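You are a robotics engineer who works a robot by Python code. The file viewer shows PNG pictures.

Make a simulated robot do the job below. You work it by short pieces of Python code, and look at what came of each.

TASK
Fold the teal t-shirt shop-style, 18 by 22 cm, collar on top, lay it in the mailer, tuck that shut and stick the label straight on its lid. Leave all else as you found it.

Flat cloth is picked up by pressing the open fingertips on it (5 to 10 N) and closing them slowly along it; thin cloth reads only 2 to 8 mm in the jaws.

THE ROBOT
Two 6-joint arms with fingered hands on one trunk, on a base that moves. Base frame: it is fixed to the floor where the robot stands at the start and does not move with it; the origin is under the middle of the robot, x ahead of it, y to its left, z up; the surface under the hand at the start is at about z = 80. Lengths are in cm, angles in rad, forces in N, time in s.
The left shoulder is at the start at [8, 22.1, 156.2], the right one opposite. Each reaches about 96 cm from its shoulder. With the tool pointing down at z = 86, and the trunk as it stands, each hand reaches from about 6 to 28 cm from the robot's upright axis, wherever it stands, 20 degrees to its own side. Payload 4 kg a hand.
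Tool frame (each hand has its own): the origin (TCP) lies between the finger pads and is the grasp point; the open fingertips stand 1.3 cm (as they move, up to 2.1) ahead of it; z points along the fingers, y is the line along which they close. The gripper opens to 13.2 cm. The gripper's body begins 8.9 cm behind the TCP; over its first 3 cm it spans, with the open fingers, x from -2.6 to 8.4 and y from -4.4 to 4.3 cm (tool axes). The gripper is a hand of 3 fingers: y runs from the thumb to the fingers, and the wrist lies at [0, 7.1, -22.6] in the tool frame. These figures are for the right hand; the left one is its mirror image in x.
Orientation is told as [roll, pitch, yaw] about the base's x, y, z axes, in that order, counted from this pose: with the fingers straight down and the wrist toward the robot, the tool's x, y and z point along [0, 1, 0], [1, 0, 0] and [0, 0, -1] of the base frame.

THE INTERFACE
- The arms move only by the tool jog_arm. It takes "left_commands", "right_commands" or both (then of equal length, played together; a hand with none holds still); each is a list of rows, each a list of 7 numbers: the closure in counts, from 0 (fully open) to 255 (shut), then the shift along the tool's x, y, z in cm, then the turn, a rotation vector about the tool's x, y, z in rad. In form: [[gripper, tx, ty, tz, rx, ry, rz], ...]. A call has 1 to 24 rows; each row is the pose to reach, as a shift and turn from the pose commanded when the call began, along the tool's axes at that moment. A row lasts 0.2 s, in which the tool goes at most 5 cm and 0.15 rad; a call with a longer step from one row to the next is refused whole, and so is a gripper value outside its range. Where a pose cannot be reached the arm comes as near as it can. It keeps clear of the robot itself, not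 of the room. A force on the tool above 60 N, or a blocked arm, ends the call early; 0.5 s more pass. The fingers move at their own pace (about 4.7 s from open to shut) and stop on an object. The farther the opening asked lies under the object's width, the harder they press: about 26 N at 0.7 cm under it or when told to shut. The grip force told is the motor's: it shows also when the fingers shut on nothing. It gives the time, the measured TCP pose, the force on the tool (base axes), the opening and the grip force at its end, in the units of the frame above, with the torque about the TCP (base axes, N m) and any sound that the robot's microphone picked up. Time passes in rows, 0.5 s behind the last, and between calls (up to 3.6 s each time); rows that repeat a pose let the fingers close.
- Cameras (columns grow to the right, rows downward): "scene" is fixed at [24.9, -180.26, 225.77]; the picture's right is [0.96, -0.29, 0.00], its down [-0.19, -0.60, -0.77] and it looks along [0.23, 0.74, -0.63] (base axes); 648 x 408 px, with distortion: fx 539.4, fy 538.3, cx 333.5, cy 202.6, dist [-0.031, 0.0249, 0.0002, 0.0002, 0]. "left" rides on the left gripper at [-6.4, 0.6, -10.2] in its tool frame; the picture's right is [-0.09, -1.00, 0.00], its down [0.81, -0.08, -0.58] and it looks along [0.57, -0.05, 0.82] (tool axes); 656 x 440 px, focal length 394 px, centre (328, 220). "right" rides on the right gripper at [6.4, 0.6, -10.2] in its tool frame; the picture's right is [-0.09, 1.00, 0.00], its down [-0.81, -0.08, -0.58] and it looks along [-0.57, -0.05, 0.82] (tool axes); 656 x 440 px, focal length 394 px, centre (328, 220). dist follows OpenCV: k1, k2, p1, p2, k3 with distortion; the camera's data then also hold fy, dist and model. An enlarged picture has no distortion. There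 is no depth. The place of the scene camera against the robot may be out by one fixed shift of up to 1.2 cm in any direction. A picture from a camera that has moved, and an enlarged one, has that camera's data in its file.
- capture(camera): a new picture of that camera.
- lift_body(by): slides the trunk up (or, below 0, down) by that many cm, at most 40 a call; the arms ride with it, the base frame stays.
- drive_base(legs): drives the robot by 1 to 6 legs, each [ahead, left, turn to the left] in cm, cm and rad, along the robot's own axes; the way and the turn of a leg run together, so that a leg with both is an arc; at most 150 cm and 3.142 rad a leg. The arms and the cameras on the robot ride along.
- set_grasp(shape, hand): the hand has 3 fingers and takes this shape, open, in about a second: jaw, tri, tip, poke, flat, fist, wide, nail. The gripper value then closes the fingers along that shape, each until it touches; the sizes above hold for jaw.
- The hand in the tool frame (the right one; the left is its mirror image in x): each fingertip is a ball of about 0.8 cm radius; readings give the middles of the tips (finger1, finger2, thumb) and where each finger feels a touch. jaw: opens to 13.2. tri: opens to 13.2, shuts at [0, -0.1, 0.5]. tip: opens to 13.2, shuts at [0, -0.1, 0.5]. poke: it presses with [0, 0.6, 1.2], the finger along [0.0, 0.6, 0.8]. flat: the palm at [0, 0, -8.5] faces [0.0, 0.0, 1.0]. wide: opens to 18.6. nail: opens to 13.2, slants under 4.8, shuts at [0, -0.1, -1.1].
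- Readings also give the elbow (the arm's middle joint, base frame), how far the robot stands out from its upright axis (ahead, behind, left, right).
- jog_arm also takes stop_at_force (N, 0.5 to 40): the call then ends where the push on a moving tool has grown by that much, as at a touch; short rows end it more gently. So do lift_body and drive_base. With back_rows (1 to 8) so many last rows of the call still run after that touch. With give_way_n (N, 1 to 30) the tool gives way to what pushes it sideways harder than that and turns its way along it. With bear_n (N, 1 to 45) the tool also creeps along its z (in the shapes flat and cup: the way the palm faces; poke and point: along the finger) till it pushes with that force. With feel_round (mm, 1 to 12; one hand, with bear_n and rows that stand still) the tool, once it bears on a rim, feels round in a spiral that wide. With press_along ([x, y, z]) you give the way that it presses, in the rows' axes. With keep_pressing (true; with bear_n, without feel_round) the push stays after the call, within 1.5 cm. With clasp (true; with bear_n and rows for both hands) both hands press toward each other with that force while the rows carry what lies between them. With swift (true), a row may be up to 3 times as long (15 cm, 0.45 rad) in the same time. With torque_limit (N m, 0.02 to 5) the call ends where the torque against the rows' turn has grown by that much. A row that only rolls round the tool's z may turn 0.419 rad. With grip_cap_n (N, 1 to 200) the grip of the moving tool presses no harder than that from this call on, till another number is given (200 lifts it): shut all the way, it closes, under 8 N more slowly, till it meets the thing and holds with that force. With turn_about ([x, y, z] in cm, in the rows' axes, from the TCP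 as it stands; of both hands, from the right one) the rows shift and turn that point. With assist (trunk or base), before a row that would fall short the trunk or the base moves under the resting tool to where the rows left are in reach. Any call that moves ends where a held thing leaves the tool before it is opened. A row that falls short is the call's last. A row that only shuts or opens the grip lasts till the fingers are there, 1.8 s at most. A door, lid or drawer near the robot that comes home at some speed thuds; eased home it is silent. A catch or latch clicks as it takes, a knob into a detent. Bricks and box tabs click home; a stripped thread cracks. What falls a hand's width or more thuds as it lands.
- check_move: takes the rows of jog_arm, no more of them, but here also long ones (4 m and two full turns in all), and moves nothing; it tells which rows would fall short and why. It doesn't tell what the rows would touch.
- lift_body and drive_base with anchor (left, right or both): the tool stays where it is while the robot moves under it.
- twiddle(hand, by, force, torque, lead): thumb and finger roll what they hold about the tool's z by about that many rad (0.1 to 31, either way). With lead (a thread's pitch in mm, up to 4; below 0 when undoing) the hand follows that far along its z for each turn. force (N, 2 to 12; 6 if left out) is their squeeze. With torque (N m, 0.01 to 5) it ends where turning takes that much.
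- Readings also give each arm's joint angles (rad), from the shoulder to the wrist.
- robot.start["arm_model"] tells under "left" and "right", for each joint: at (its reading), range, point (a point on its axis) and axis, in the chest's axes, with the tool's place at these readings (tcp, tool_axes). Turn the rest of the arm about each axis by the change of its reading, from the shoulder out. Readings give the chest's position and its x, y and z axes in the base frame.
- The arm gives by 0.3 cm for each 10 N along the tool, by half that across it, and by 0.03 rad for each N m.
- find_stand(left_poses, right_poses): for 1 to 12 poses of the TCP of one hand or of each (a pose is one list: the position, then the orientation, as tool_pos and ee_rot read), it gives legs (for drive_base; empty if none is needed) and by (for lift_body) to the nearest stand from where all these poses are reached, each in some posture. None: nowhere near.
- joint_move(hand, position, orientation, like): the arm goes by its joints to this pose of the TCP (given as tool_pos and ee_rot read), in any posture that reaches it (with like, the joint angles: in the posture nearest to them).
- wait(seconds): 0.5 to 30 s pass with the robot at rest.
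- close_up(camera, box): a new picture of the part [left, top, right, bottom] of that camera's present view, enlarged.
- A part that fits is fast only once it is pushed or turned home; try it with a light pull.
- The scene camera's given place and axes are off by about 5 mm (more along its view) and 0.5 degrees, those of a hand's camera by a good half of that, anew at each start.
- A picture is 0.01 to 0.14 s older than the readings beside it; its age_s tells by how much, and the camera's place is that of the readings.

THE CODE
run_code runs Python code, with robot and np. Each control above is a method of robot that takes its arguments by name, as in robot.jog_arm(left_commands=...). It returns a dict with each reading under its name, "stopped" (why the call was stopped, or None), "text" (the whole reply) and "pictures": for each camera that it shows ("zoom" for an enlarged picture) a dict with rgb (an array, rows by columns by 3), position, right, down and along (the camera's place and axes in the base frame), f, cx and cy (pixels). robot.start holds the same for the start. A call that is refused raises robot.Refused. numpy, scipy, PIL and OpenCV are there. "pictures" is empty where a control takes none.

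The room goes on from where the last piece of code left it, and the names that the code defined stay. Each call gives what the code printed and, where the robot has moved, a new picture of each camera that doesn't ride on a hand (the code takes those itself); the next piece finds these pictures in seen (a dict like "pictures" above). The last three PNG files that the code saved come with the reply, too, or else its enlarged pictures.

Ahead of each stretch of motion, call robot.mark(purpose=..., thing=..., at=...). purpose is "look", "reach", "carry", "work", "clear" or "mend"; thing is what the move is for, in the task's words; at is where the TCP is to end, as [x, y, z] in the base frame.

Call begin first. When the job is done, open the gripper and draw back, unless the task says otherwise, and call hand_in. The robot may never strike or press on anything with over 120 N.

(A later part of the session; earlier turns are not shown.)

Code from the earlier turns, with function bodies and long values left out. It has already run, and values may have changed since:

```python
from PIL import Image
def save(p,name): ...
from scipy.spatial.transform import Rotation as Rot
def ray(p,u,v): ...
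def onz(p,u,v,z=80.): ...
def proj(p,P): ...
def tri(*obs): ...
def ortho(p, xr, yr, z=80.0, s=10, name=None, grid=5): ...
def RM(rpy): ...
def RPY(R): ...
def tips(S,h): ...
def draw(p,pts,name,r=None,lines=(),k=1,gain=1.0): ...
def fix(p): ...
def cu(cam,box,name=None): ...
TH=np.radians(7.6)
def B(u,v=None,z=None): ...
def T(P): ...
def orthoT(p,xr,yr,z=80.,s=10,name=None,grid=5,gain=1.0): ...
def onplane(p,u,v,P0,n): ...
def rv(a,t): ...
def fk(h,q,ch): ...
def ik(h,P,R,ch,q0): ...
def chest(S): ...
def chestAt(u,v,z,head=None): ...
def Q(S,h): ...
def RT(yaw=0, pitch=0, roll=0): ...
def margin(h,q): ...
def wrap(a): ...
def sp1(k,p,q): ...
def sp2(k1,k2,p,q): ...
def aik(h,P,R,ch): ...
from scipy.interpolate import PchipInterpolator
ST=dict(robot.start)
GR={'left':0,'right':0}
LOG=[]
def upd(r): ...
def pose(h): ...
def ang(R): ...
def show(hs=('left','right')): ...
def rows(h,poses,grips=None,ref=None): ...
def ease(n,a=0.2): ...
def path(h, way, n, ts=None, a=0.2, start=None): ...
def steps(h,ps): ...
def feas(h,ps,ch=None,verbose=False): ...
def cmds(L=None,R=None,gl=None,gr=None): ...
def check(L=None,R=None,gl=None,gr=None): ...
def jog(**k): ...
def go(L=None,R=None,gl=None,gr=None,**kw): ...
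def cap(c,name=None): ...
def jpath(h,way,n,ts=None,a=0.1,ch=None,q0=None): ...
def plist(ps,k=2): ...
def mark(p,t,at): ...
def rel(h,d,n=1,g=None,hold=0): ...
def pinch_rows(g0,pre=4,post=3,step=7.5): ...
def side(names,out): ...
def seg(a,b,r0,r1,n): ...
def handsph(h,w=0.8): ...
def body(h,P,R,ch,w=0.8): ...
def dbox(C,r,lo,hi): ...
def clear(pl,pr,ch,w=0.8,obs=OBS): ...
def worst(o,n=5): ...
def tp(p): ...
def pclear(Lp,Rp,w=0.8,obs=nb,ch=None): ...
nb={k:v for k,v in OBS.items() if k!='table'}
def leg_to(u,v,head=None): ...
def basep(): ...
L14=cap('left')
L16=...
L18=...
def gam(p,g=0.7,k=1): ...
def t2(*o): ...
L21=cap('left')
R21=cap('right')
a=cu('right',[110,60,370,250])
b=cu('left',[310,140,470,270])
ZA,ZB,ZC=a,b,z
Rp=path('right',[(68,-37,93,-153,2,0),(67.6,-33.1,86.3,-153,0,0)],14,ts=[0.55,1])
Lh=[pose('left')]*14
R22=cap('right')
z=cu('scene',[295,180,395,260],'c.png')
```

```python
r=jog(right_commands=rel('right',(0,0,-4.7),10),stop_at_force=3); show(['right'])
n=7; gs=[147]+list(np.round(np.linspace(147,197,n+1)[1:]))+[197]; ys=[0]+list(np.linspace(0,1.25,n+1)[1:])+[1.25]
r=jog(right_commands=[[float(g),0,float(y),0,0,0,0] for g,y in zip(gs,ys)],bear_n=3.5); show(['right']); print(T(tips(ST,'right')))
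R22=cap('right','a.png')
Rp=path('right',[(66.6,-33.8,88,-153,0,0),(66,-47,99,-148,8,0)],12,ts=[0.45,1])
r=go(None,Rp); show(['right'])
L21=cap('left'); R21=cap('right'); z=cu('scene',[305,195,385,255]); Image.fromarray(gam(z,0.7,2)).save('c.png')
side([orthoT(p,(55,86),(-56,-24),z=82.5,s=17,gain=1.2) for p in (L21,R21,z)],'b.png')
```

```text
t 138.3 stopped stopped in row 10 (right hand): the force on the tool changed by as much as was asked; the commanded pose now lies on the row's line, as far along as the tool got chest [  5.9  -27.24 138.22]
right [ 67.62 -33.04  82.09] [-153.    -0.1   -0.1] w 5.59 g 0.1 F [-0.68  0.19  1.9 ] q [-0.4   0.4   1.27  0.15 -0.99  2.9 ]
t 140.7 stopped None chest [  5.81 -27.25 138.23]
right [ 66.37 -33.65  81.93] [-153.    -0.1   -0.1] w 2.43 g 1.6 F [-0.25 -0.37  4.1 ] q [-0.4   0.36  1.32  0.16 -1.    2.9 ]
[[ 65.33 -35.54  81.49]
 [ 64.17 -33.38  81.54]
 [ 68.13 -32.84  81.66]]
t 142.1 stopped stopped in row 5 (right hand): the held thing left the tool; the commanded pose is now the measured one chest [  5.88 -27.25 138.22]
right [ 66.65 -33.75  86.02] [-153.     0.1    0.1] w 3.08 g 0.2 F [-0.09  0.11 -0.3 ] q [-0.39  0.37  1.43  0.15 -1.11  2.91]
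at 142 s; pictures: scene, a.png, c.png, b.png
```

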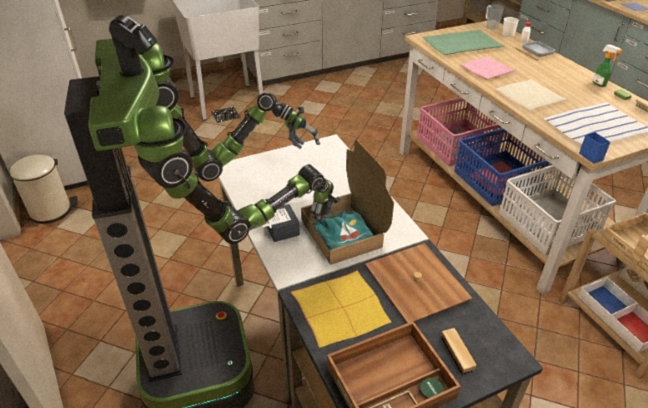

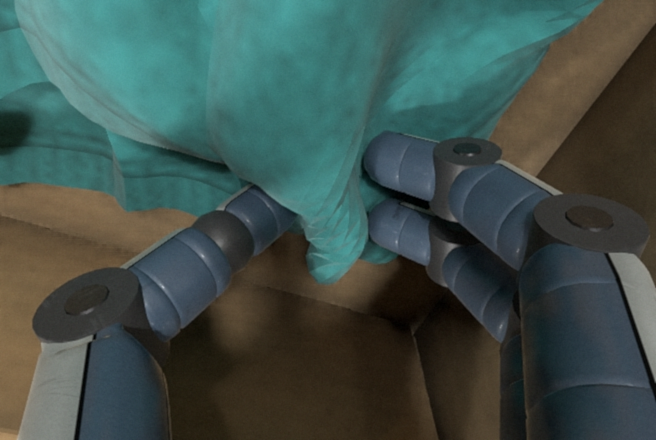

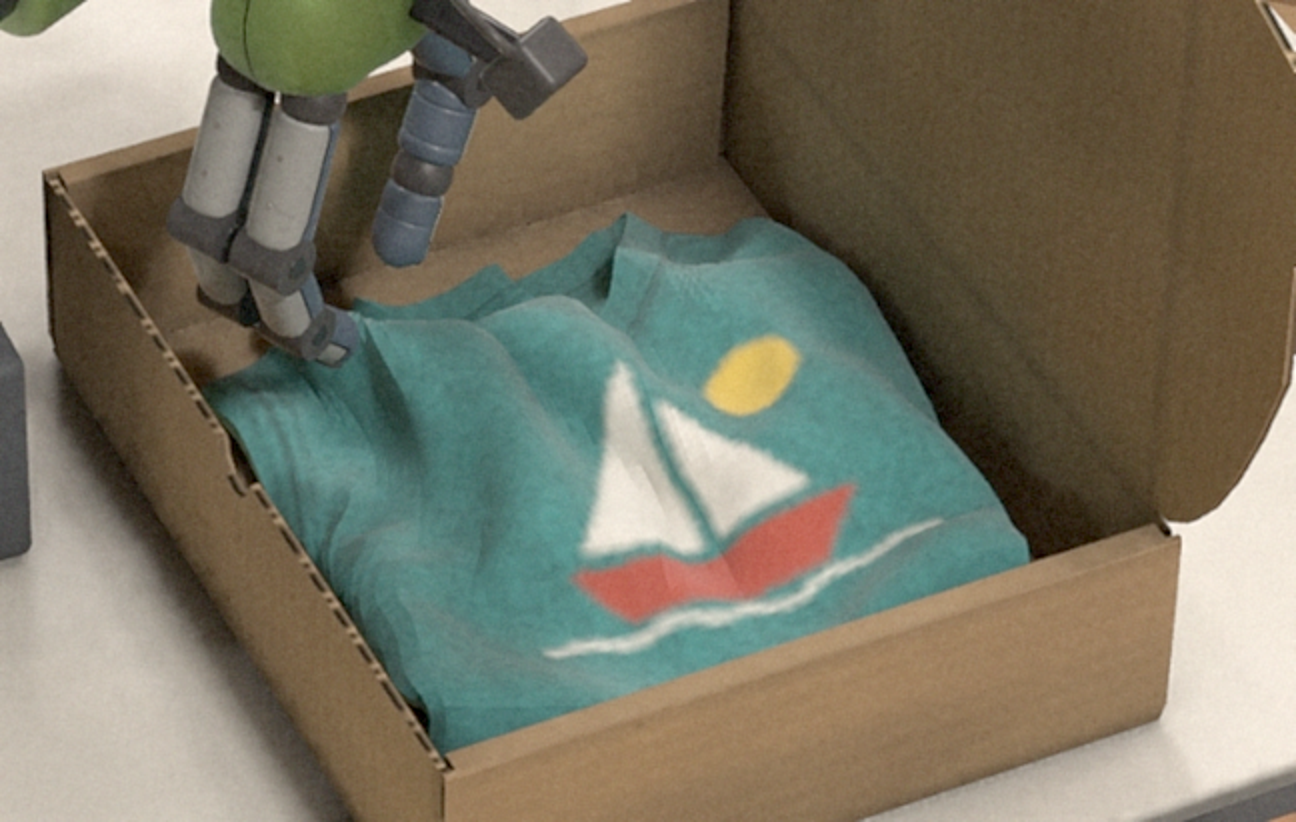

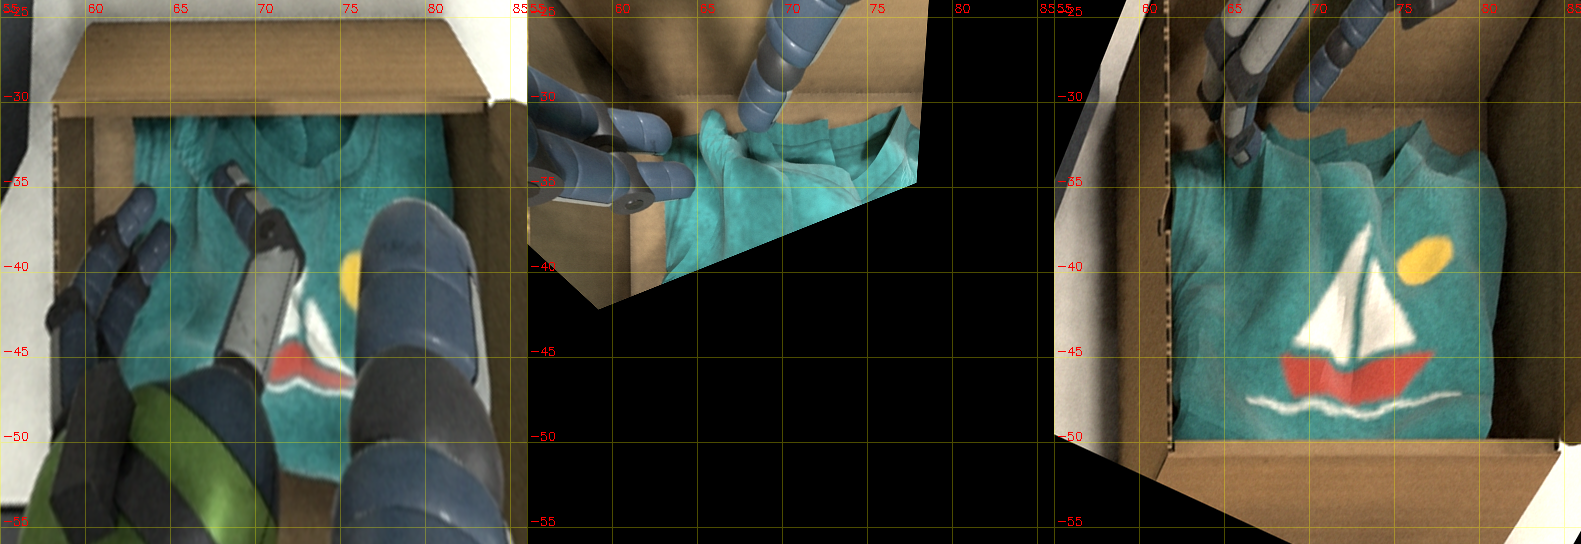

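```python
def orthoP(p,O,ex,ey,xr,yr,s=15,grid=5,g=0.6):
    # plane through O (table axes) spanned by ex, ey
    ex=np.array(ex,float); ey=np.array(ey,float); M=np.stack([ex,ey,np.cross(ex,ey)],1); q=dict(p)
    q['position']=(T(p['position'])-np.array(O))@M
    for k in ('right','down','along'): q[k]=T(p[k])@M
    q['rgb']=gam(p,g)
    return ortho(q,xr,yr,0.,s,None,grid)
zl=cu('scene',[330,135,410,245])
side([orthoP(p,(82,0,0),(0,1,0),(0,0,1),(-63,-18),(82,119),s=16) for p in (zl,L21,L14)][:2],'a.png')
side([orthoP(p,(82,0,0),(0,1,0),(0,0,1),(-63,-18),(82,119),s=16) for p in (L16,L18)],'b.png')
# wing corner from left and scene
Image.fromarray(gam(zl,0.6,2)).save('c.png')
```

```text
at 142 s; pictures: a.png, b.png, c.png
```

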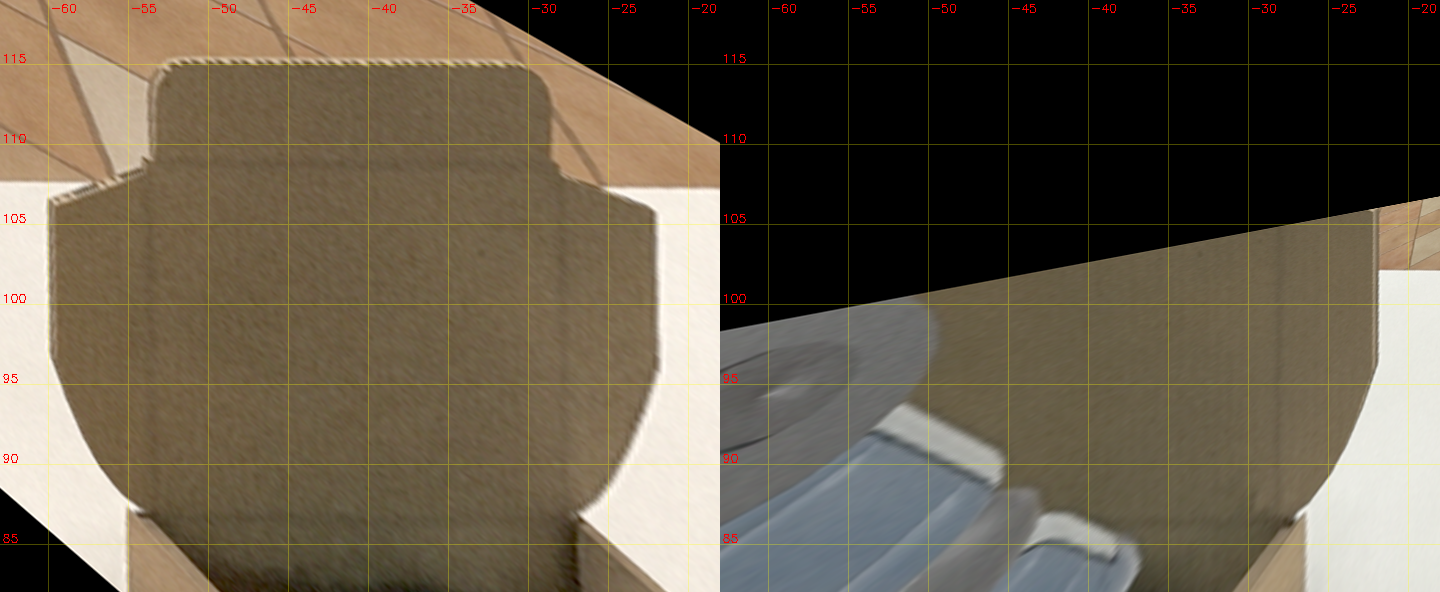

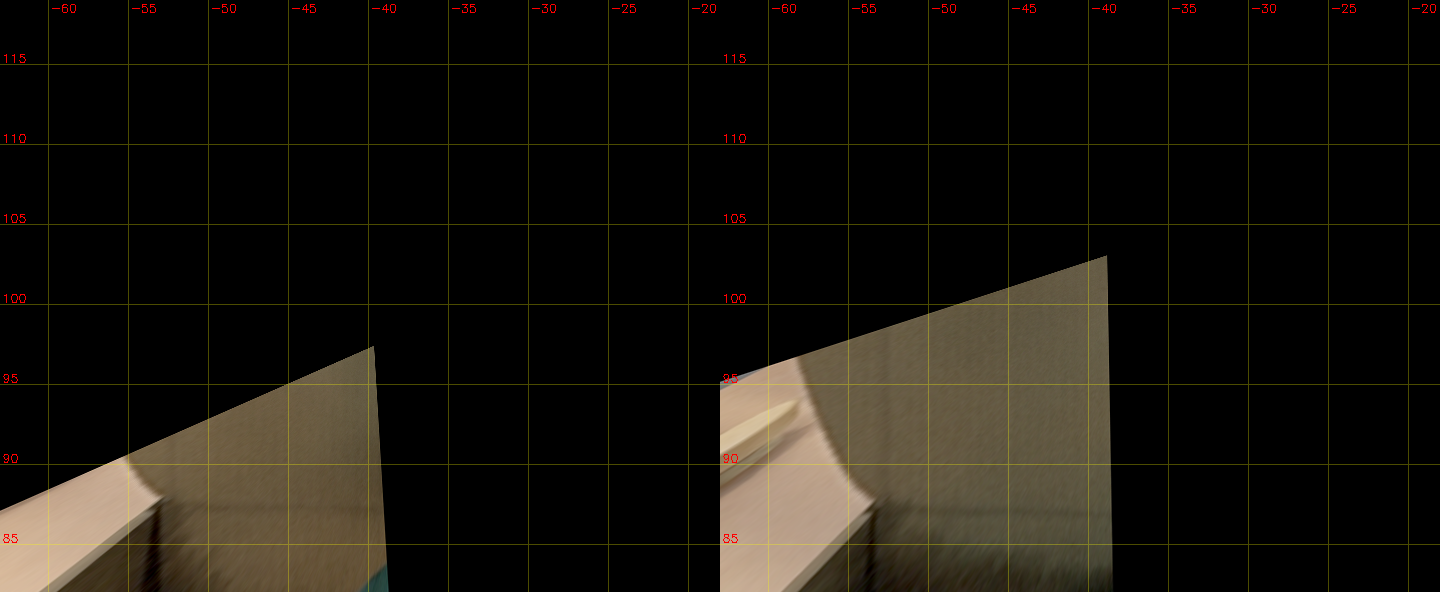

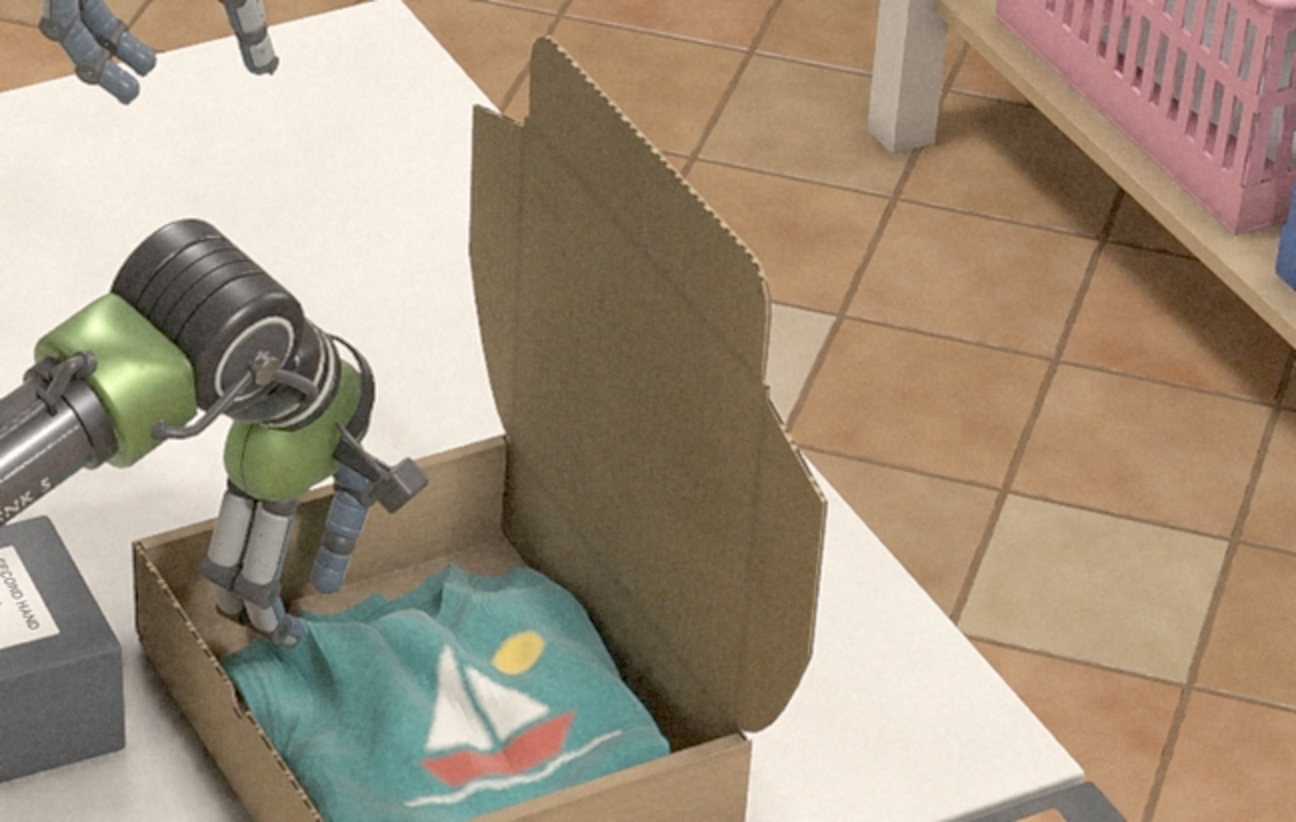

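```python
cam=dict(position=np.array([6.4,0.6,-10.2]),right=np.array([-0.0925,0.9957,0.0]),down=np.array([-0.8145,-0.0755,-0.5755]),along=np.array([-0.573,-0.0535,0.818]),f=394.1,cx=328.,cy=220.)
def onx(u,v,x): return onplane(cam,u,v,np.array([x,0,0]),np.array([1.,0,0]))
for nm,dip,pip,tpip,tdip,tip,ttip in (('w0.77',(424,154),(543,213),(117,290),(256,238),(350,165),(310,205)),('w2.6',(474,150),(585,215),(78,296),(213,240),(404,156),(260,203)),('w4.5',(512,151),(622,222),(52,310),(188,244),(436,153),(232,205)),('w5.5',(527,150),(640,226),(35,317),(168,246),(452,153),(215,205))):
    print(nm,'tip',onx(*tip,1.2),'DIP',onx(*dip,2.15),'PIP',onx(*pip,2.25),'| ttip',onx(*ttip,0),'tDIP',onx(*tdip,0.0),'tPIP',onx(*tpip,1.1))
a=cu('scene',[300,180,345,225]); Image.fromarray(gam(a,0.7,2)).save('a.png')
```

```text
w0.77 tip [ 1.2   0.74 -0.14] DIP [ 2.15  2.47 -1.74] PIP [ 2.25  3.95 -4.56] | ttip [ 0.   -0.54 -0.2 ] tDIP [ 0.   -1.98 -1.66] tPIP [ 1.1  -4.16 -4.52]
w2.6 tip [1.2  2.31 0.14] DIP [ 2.15  3.62 -1.75] PIP [ 2.25  4.58 -4.7 ] | ttip [ 0.   -2.12  0.14] tDIP [ 0.   -3.19 -1.6 ] tPIP [ 1.1  -4.92 -4.62]
w4.5 tip [1.2  3.23 0.16] DIP [ 2.15  4.41 -1.95] PIP [ 2.25  5.02 -4.96] | ttip [ 0.   -3.01  0.15] tDIP [ 0.   -3.87 -1.7 ] tPIP [ 1.1  -5.26 -4.96]
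w5.5 tip [1.2  3.66 0.07] DIP [ 2.15  4.74 -1.97] PIP [ 2.25  5.22 -5.1 ] | ttip [ 0.   -3.57  0.23] tDIP [ 0.   -4.43 -1.73] tPIP [ 1.1  -5.51 -5.11]
at 142 s; pictures: a.png
```

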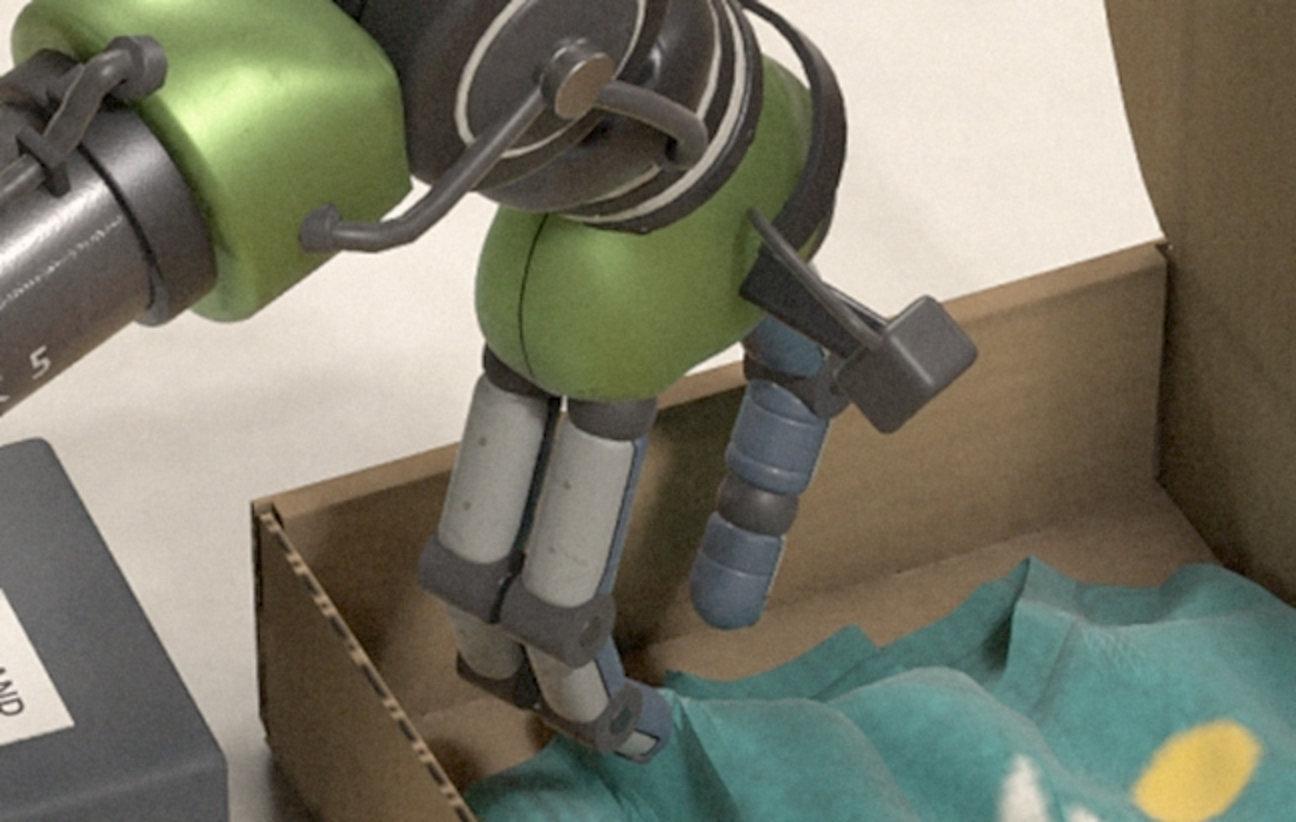

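```python
def RZY(z,y):
    z=B(z); z/=np.linalg.norm(z); y=B(y); y=y-z*(z@y); y/=np.linalg.norm(y); return np.stack([np.cross(y,z),y,z],1)
HU,HZ,LL,VL,VR,VC=82.0,86.7,21.9,-28.0,-53.6,-40.8
def lidax(th):
    t=np.radians(th); return np.array([-np.cos(t),0,np.sin(t)]),np.array([np.sin(t),0,np.cos(t)])   # along lid, outer normal
def flap_pt(th,ph,r,v,off=0):
    d,n=lidax(th); f,nf=lidax(th-ph); return np.array([HU,v,HZ])+LL*d+r*f+off*nf
def flap_pose(th,ph,dl,r=4.0,v=-37):
    a=np.radians(dl); z=np.array([np.cos(a),0,-np.sin(a)]); y=np.array([np.sin(a),0,np.cos(a)])
    return B(flap_pt(th,ph,r,v)-0.35*z),RZY(z,y)
def wing_pt(h,th,ps,r,s,off=0):
    sg=1 if h=='left' else -1; d,n=lidax(th); o=np.array([0,sg,0.]); p=np.radians(ps)
    return np.array([HU,VL if sg>0 else VR,HZ])+s*d+r*(np.cos(p)*o-np.sin(p)*n)+off*(np.sin(p)*o+np.cos(p)*n)
def side_R(h,be,dl):
    sg=1 if h=='left' else -1; b=np.radians(be); a=np.radians(dl); f=np.array([np.cos(a),0,-np.sin(a)]); o=np.array([0,sg,0.])
    return RZY(np.cos(b)*f-np.sin(b)*o,np.sin(b)*f+np.cos(b)*o)
def wing_pose(h,th,ps,be,dl=0,r=4.0,s=15,off=0):
    R=side_R(h,be,dl); return B(wing_pt(h,th,ps,r,s,off))-0.35*R[:,2],R
for cz in (132,138,144,150,156):
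    chb=chestAt(6,-41,cz)
    print(cz,'flap',feas('left',[flap_pose(90,0,50,8),flap_pose(90,0,50),flap_pose(90,40,10),flap_pose(90,90,0),flap_pose(90,125,-8)],chb),
      'wing',feas('left',[wing_pose('left',90,0,50,0,8),wing_pose('left',90,0,50),wing_pose('left',90,45,10),wing_pose('left',90,90,5),wing_pose('left',90,125,-5),wing_pose('left',60,95,45,20,off=1),wing_pose('left',25,95,45,30,off=1)],chb),feas('right',[wing_pose('right',90,0,50,0,8),wing_pose('right',90,0,50)],chb))
```

```text
132 flap [-0.35 -0.3   0.3   0.6   0.74] wing [0.09 0.15 0.89 0.81 0.81 0.24 0.21] [0.1  0.17]
138 flap [-0.27 -0.2   0.45  0.75  0.85] wing [-0.01  0.16  1.02  0.96  0.96  0.24  0.22] [0.13 0.17]
144 flap [-0.16 -0.08  0.6   0.86  1.  ] wing [-0.33 -0.23  1.02  1.15  1.15  0.25  0.24] [-0.31 -0.21]
150 flap [-0.04  0.04  0.75  1.01  1.18] wing [-0.69 -0.59  1.    1.06  0.85  0.27  0.28] [-0.67 -0.57]
156 flap [0.09 0.19 0.92 1.19 1.13] wing [-1.07 -0.97  0.66  0.81  0.56 -0.07 -0.37] [-1.05 -0.96]
at 142 s; pictures: none, as the robot has not moved
```

```python
mark('clear','folded t-shirt in the mailer',(64,-36,99))
Rp=path('right',[(66.5,-34,92,-151,3,0),(64,-36,99,-138,14,0)],7)
r=go(None,Rp); show(['right'])
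R23=cap('right'); z=cu('scene',[305,195,385,255]); ZS=z
side([orthoT(p,(55,86),(-56,-24),z=82.5,s=17,gain=1.2) for p in (R23,z)],'b.png')
for cz in (138,141,144):
    chb=chestAt(6,-41,cz)
    for v in (-34,-41,-47):
        print(cz,v,feas('left',[flap_pose(90,0,d,r,v) for d in (28,33,38) for r in (9.5,3.1)],chb))
```

```text
t 144.8 stopped None chest [  5.86 -27.26 138.22]
right [ 64.03 -36.04  98.98] [-138.   14.   -0.] w 3.08 g 0.0 F [-0.11 -0.09  0.1 ] q [-0.35  0.27  1.92  0.29 -1.34  2.62]
138 -34 [-0.03  0.11 -0.11  0.02 -0.18 -0.06]
138 -41 [ 0.01  0.14 -0.06  0.06 -0.13 -0.01]
138 -47 [ 0.06  0.18 -0.01  0.11 -0.07  0.04]
141 -34 [ 0.03  0.17 -0.05  0.09 -0.12  0.01]
141 -41 [ 0.07  0.21 -0.01  0.12 -0.08  0.05]
141 -47 [ 0.12  0.25  0.04  0.17 -0.02  0.1 ]
144 -34 [ 0.1   0.24  0.01  0.15 -0.06  0.07]
144 -41 [ 0.13  0.27  0.05  0.19 -0.02  0.11]
144 -47 [0.18 0.31 0.1  0.23 0.03 0.16]
at 145 s; pictures: scene, b.png
```

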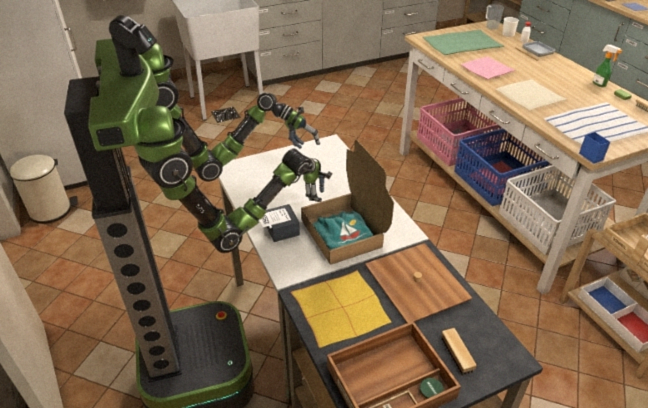

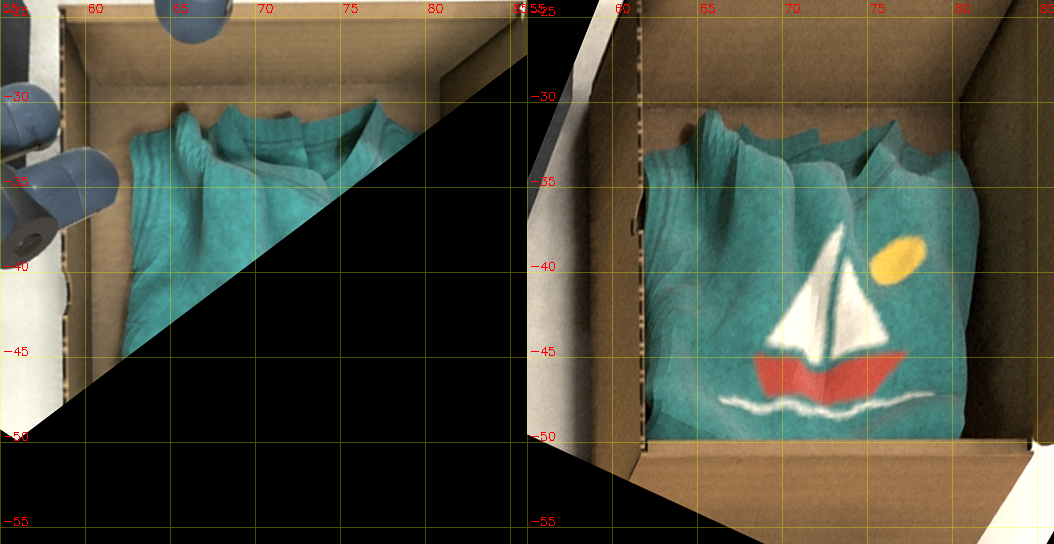

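```python
mark('reach','mailer front flap',(82,-43,111))
lg=leg_to(5.8,-40.8,TH); print(lg)
r=upd(robot.drive_base(legs=[lg])); show(); print(basep())
def jpathP(h,poses,n,ts=None,a=0.1):
    return jpath(h,[tp(p) for p in poses],n,ts,a)
def dR(dl):
    a=np.radians(dl); return RZY((np.cos(a),0,-np.sin(a)),(np.sin(a),0,np.cos(a)))
hov=(B(78,-43,116),dR(22))
wpre=(B(74,-67,103),side_R('right',35,8))
print(feas('left',[hov]),feas('right',[wpre]))
def jpathR(h,poses,n,ts=None,a=0.1):
    ch=chest(ST); q0=Q(ST,h)
    P0,R0=pose(h); Pm,Rm,_=fk(h,q0,ch); dP=P0-Pm; dRv=Rot.from_matrix(R0@Rm.T).as_rotvec()
    K=[q0]+[aik(h,P-dP,R,ch)[0][1] for P,R in poses]
    ts=np.linspace(0,1,len(K)) if ts is None else np.r_[0,ts]
    f=PchipInterpolator(ts,np.array(K)); s=np.linspace(0,1,200); ps=[fk(h,f(x),ch)[:2] for x in s]
    d=np.r_[0,np.cumsum([max(np.linalg.norm(b[0]-a_[0])/5,Rot.from_matrix(a_[1].T@b[1]).magnitude()/0.15) for a_,b in zip(ps,ps[1:])])]
    out=[]
    for e in ease(n,a):
        x=np.interp(e*d[-1],d,s); P,R,_=fk(h,f(x),ch); out.append((P+dP,Rot.from_rotvec(dRv*(1-e)).as_matrix()@R))
    return out
from scipy.spatial.transform import RotationSpline,Slerp
def cpath(h,poses,n,ts=None,a=0.15,start=None):
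    K=[start or pose(h)]+list(poses); ts=np.linspace(0,1,len(K)) if ts is None else np.r_[0,ts]; e=np.clip(ease(n,a),0,1)
    Ps=PchipInterpolator(ts,np.array([k[0] for k in K]))(e); Rs=Slerp(ts,Rot.from_matrix(np.array([k[1] for k in K])))(e).as_matrix()
    return list(zip(Ps,Rs))
def clearP(pl,pr,ch,w=0.8,obs=None):
    obs=nb if obs is None else obs
    a=body('left',*pl,ch,w); b=body('right',*pr,ch,w)
    o={'hh':(np.linalg.norm(a[0][:,None]-b[0][None],axis=2)-a[1][:,None]-b[1][None]).min(),'qL':a[2]*10,'qR':b[2]*10}
    for k,(lo,hi) in obs.items(): o['L'+k]=dbox(a[0],a[1],lo,hi); o['R'+k]=dbox(b[0],b[1],lo,hi)
    return o
def pclear(Lp,Rp,w=0.8,obs=None,ch=None):
    ch=ch or chest(ST); n=len(Lp or Rp); Lp=Lp or [pose('left')]*n; Rp=Rp or [pose('right')]*n
    os=[clearP(a,b,ch,w,obs) for a,b in zip(Lp,Rp)]
    print(worst({k:min(o[k] for o in os) for k in os[0]},7),np.round(steps('left',Lp),3),np.round(steps('right',Rp),3))
Lp=cpath('left',[hov],22); Rp=cpath('right',[wpre],22)
pclear(Lp,Rp,6); print(feas('left',Lp),feas('right',Rp)); c=check(Lp,Rp)
```

```text
[1.2397331806541867, -13.478909981524756, 0.14064502315156904]
t 146.9 stopped None chest [  6.23 -40.45 138.22]
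left [ 67.58 -16.24 105.97] [137.1  26.   -6.2] w 6.95 g 0.0 F [-0.18 -0.58 -0.6 ] q [ 0.21  0.24  2.09  0.71 -1.41  2.35]
right [ 65.05 -41.01  99.  ] [-129.6   13.9    2. ] w 3.08 g 0.0 F [0.03 0.2  0.3 ] q [-0.35  0.27  1.92  0.29 -1.34  2.62]
(array([  6.  , -40.46]), np.float64(8.14))
[0.12] [0.22]
{'qL': 1.0, 'qR': 2.2, 'Llid': 3.2, 'Rlid': 7.8, 'Rfront': 10.2, 'Rrw': 10.4, 'hh': 12.7} [1.55 0.13] [1.42 0.08]
[0.49 0.49 0.49 0.49 0.45 0.41 0.37 0.33 0.29 0.25 0.22 0.19 0.17 0.14
 0.13 0.11 0.1  0.1  0.1  0.11 0.11 0.12] [0.41 0.48 0.57 0.59 0.57 0.56 0.56 0.56 0.57 0.59 0.61 0.64 0.68 0.66
 0.6  0.54 0.47 0.41 0.34 0.28 0.24 0.22]
every row is in reach
left fingertips at the last pose, as now bent (base frame): [[85.2, -33.3, 119.8], [84.9, -31.0, 119.8], [81.8, -32.6, 111.8]]
right fingertips at the last pose, as now bent (base frame): [[84.2, -57.9, 104.0], [84.0, -58.1, 101.6], [80.9, -54.6, 103.1]]
at 147 s; pictures: scene
```

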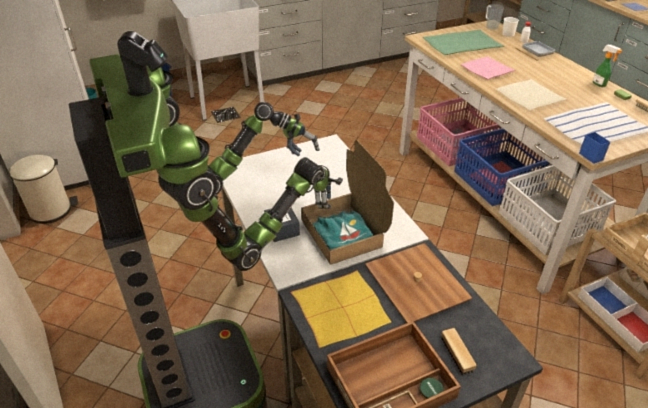

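```python
r=go(Lp,Rp,np.linspace(122,139,22),np.linspace(190,139,22)); show()
L24=cap('left'); R24=cap('right'); side([L24['rgb'],R24['rgb']],'b.png')
z=cu('scene',[300,115,420,225]); 
def lidlines(th=90,ph=0,pl=0,pr=0):
    d,n=lidax(th); H=lambda v:np.array([HU,v,HZ])
    ln=[[H(VL),H(VR),H(VR)+LL*d,H(VL)+LL*d,H(VL)]]
    ln.append([flap_pt(th,ph,r_,v) for r_,v in ((0,-28.5),(5,-28.5),(6.5,-30),(6.5,-51.7),(5,-53.2),(0,-53.2))])
    for h,ps in (('left',pl),('right',pr)): ln.append([wing_pt(h,th,ps,r_,s_) for r_,s_ in ((0,0.2),(1.5,1),(3.3,3.3),(4.9,6.3),(6.1,9.4),(6.1,19.3),(0,21.6))])
    ln.append([np.array(p) for p in ((82,-26.9,86.7),(59.7,-26.9,86.7),(59.7,-54.6,86.7),(82,-54.6,86.7))])
    return [[B(p) for p in l] for l in ln]
draw(z,tips(ST,'left'),'c.png',r=0.8,lines=lidlines(),k=2,gain=1.3)
draw(L24,[],'a1.png',lines=lidlines(),gain=1.3); draw(R24,[],'a2.png',lines=lidlines(),gain=1.3); side(['a1.png','a2.png'],'b.png')
import os; os.remove('a1.png'); os.remove('a2.png')
```

```text
t 152.6 stopped None chest [  6.29 -40.76 138.22]
left [ 78.01 -43.08 116.02] [-0.2 67.8 -0. ] w 6.12 g 0.1 F [-2.94 -0.11  2.1 ] q [-0.5   0.62  1.73 -0.24 -1.91  0.36]
right [ 74.06 -67.05 103.03] [-13.9  54.3  78.8] w 5.98 g 0.1 F [0.03 1.   1.6 ] q [ 0.48  0.35  1.36  1.56 -1.78  0.27]
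at 153 s; pictures: scene, c.png, b.png
```

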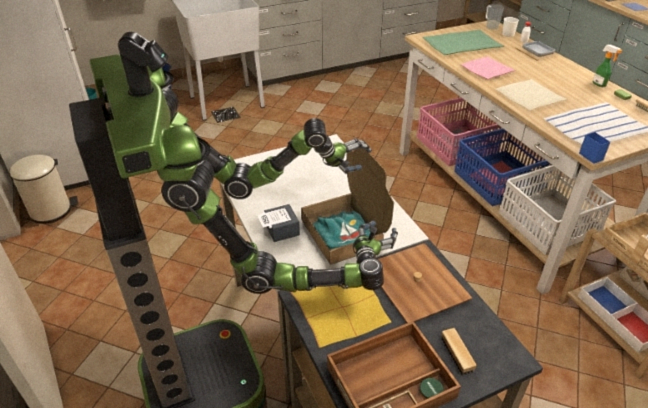

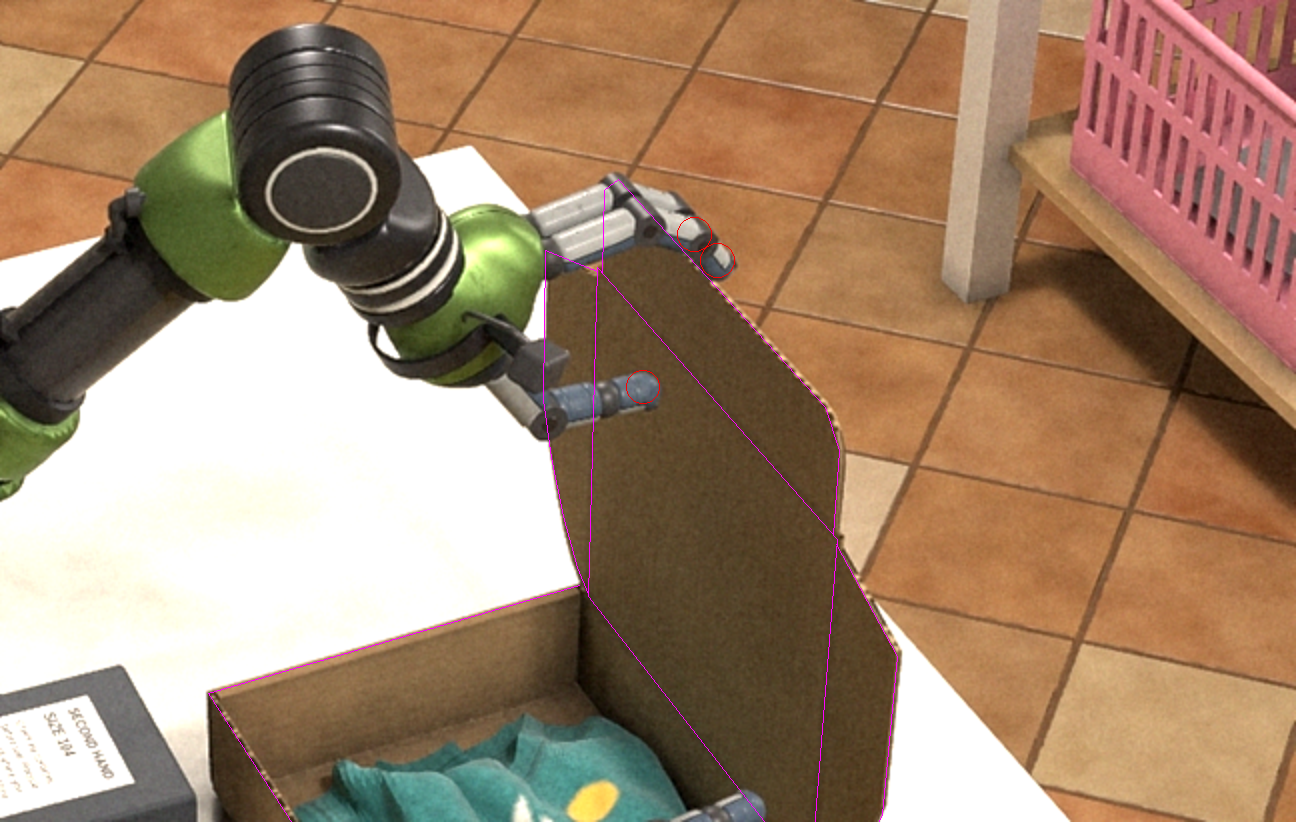

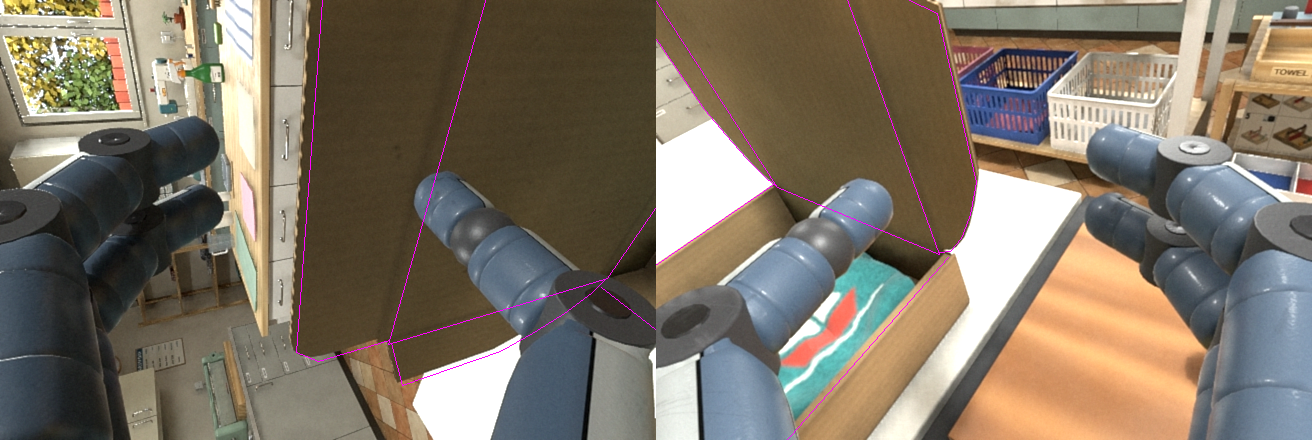

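```python
def snap(th=90,ph=0,pl=0,pr=0,box=(300,125,420,255),tipsh=()):
    global LC,RC,ZC
    LC=cap('left'); RC=cap('right'); ZC=cu('scene',list(box)); ln=lidlines(th,ph,pl,pr)
    draw(ZC,[p for h in tipsh for p in tips(ST,h)],'c.png',r=0.8,lines=ln,k=2,gain=1.3)
    draw(LC,[],'/tmp/a1.png',lines=ln,gain=1.3); draw(RC,[],'/tmp/a2.png',lines=ln,gain=1.3); side(['/tmp/a1.png','/tmp/a2.png'],'b.png')
Lp=cpath('left',[(B(81.2,-43,114.2),dR(26)),(B(82.0,-43,111.3),dR(30))],8)
print(feas('left',Lp).min())
r=go(Lp); show(['left'])
mark('work','mailer front flap, crease it',(78.5,-43,107))
n=12; Lp=cpath('left',[(B(81.7,-43,111.6),dR(30)),(B(80.4,-43,112.3),dR(26))],n,ts=[0.4,1],a=0.1)
r=go(Lp+Lp[-1:]*2,None,list(np.linspace(139,255,n+1)[1:])+[255,255],None,grip_cap_n=10); show(['left']); print(ST['left_fingertips'],ST['left_moment'])
snap(90,22)
```

```text
0.11837620720338848
t 154.7 stopped None chest [  6.33 -40.78 138.22]
left [ 82.04 -43.07 111.32] [ 0.3 60.5  0.4] w 6.12 g 0.1 F [-2.88 -0.42  2.4 ] q [-0.45  0.7   1.48 -0.16 -1.86  0.38]
t 158.2 stopped None chest [  6.32 -40.77 138.22]
left [ 80.4  -42.96 112.25] [-0.6 63.3 -0.6] w 1.67 g 10.3 F [-2.36 -0.29  0.9 ] q [-0.46  0.65  1.59 -0.18 -1.86  0.37]
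[[-1.23, 1.2, 0.37], [1.18, 1.22, 0.47], [0.0, -1.42, 0.26]] [-0.03, 0.1, -0.09]
at 158 s; pictures: scene, a1.png, a2.png, b.png
```

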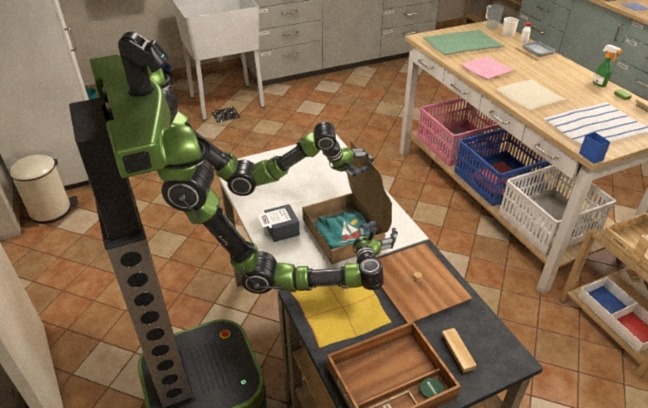

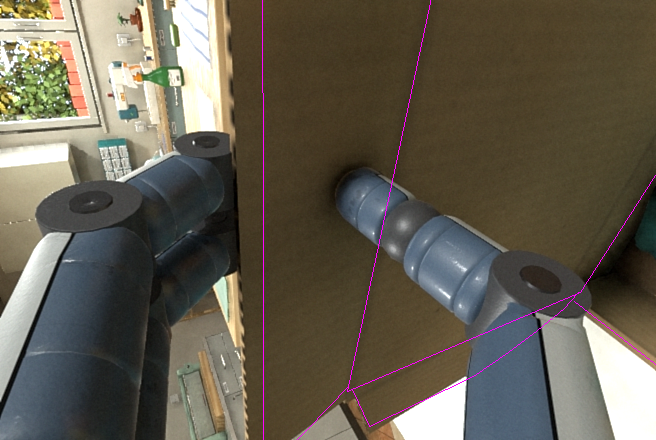

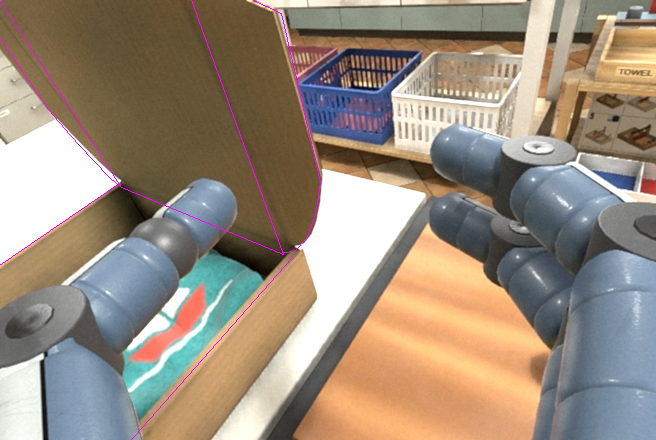

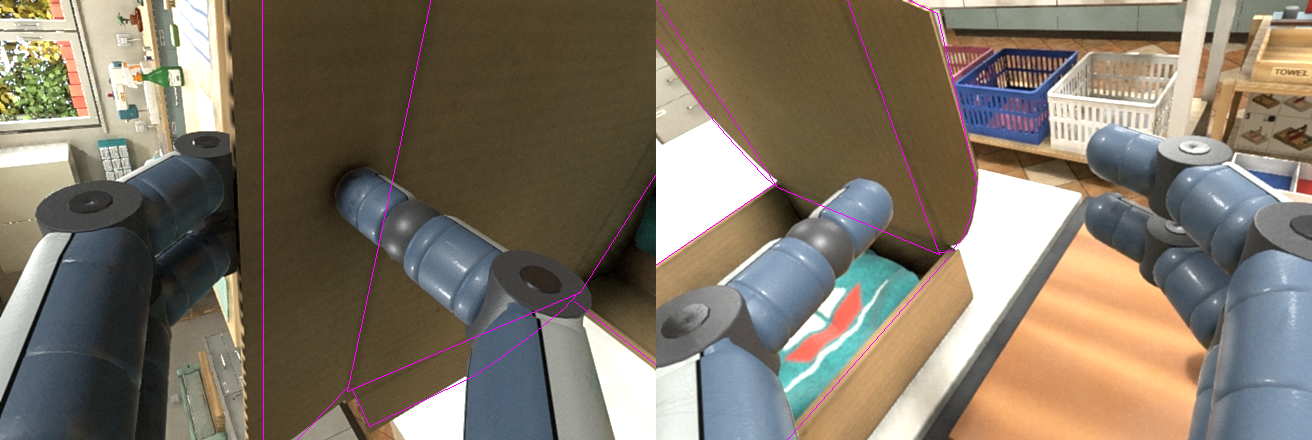

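View /workdir/runs/start0/c.png

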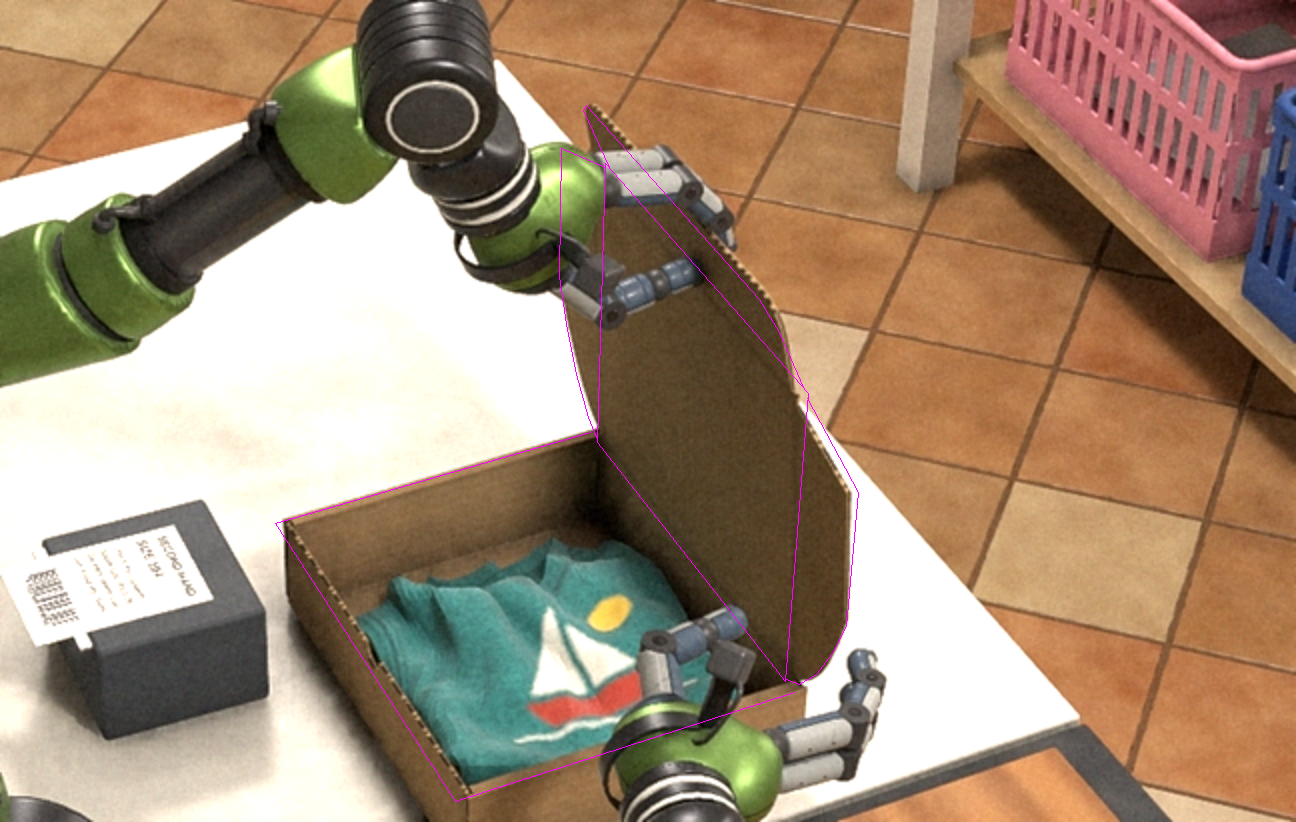

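```python
for l in LOG[-4:]: print(l['t'],T(l['left_ft_force']),T(l['left_moment']))
a=cu('scene',[295,190,395,270]); draw(a,[],'a.png',lines=lidlines(90,22),k=2,gain=1.3)
b=cu('scene',[335,135,405,215]); draw(b,[],'b.png',lines=lidlines(90,22),k=2,gain=1.5)
ZA,ZB=a,b
```

```text
146.9 [-0.18 -0.58 -0.6 ] [ 0.07 -0.1   0.04]
152.6 [-2.94 -0.11  2.1 ] [-0.05 -0.06 -0.13]
154.7 [-2.88 -0.42  2.4 ] [-0.01 -0.09 -0.06]
158.2 [-2.36 -0.29  0.9 ] [-0.02  0.1  -0.09]
at 158 s; pictures: a.png, b.png
```

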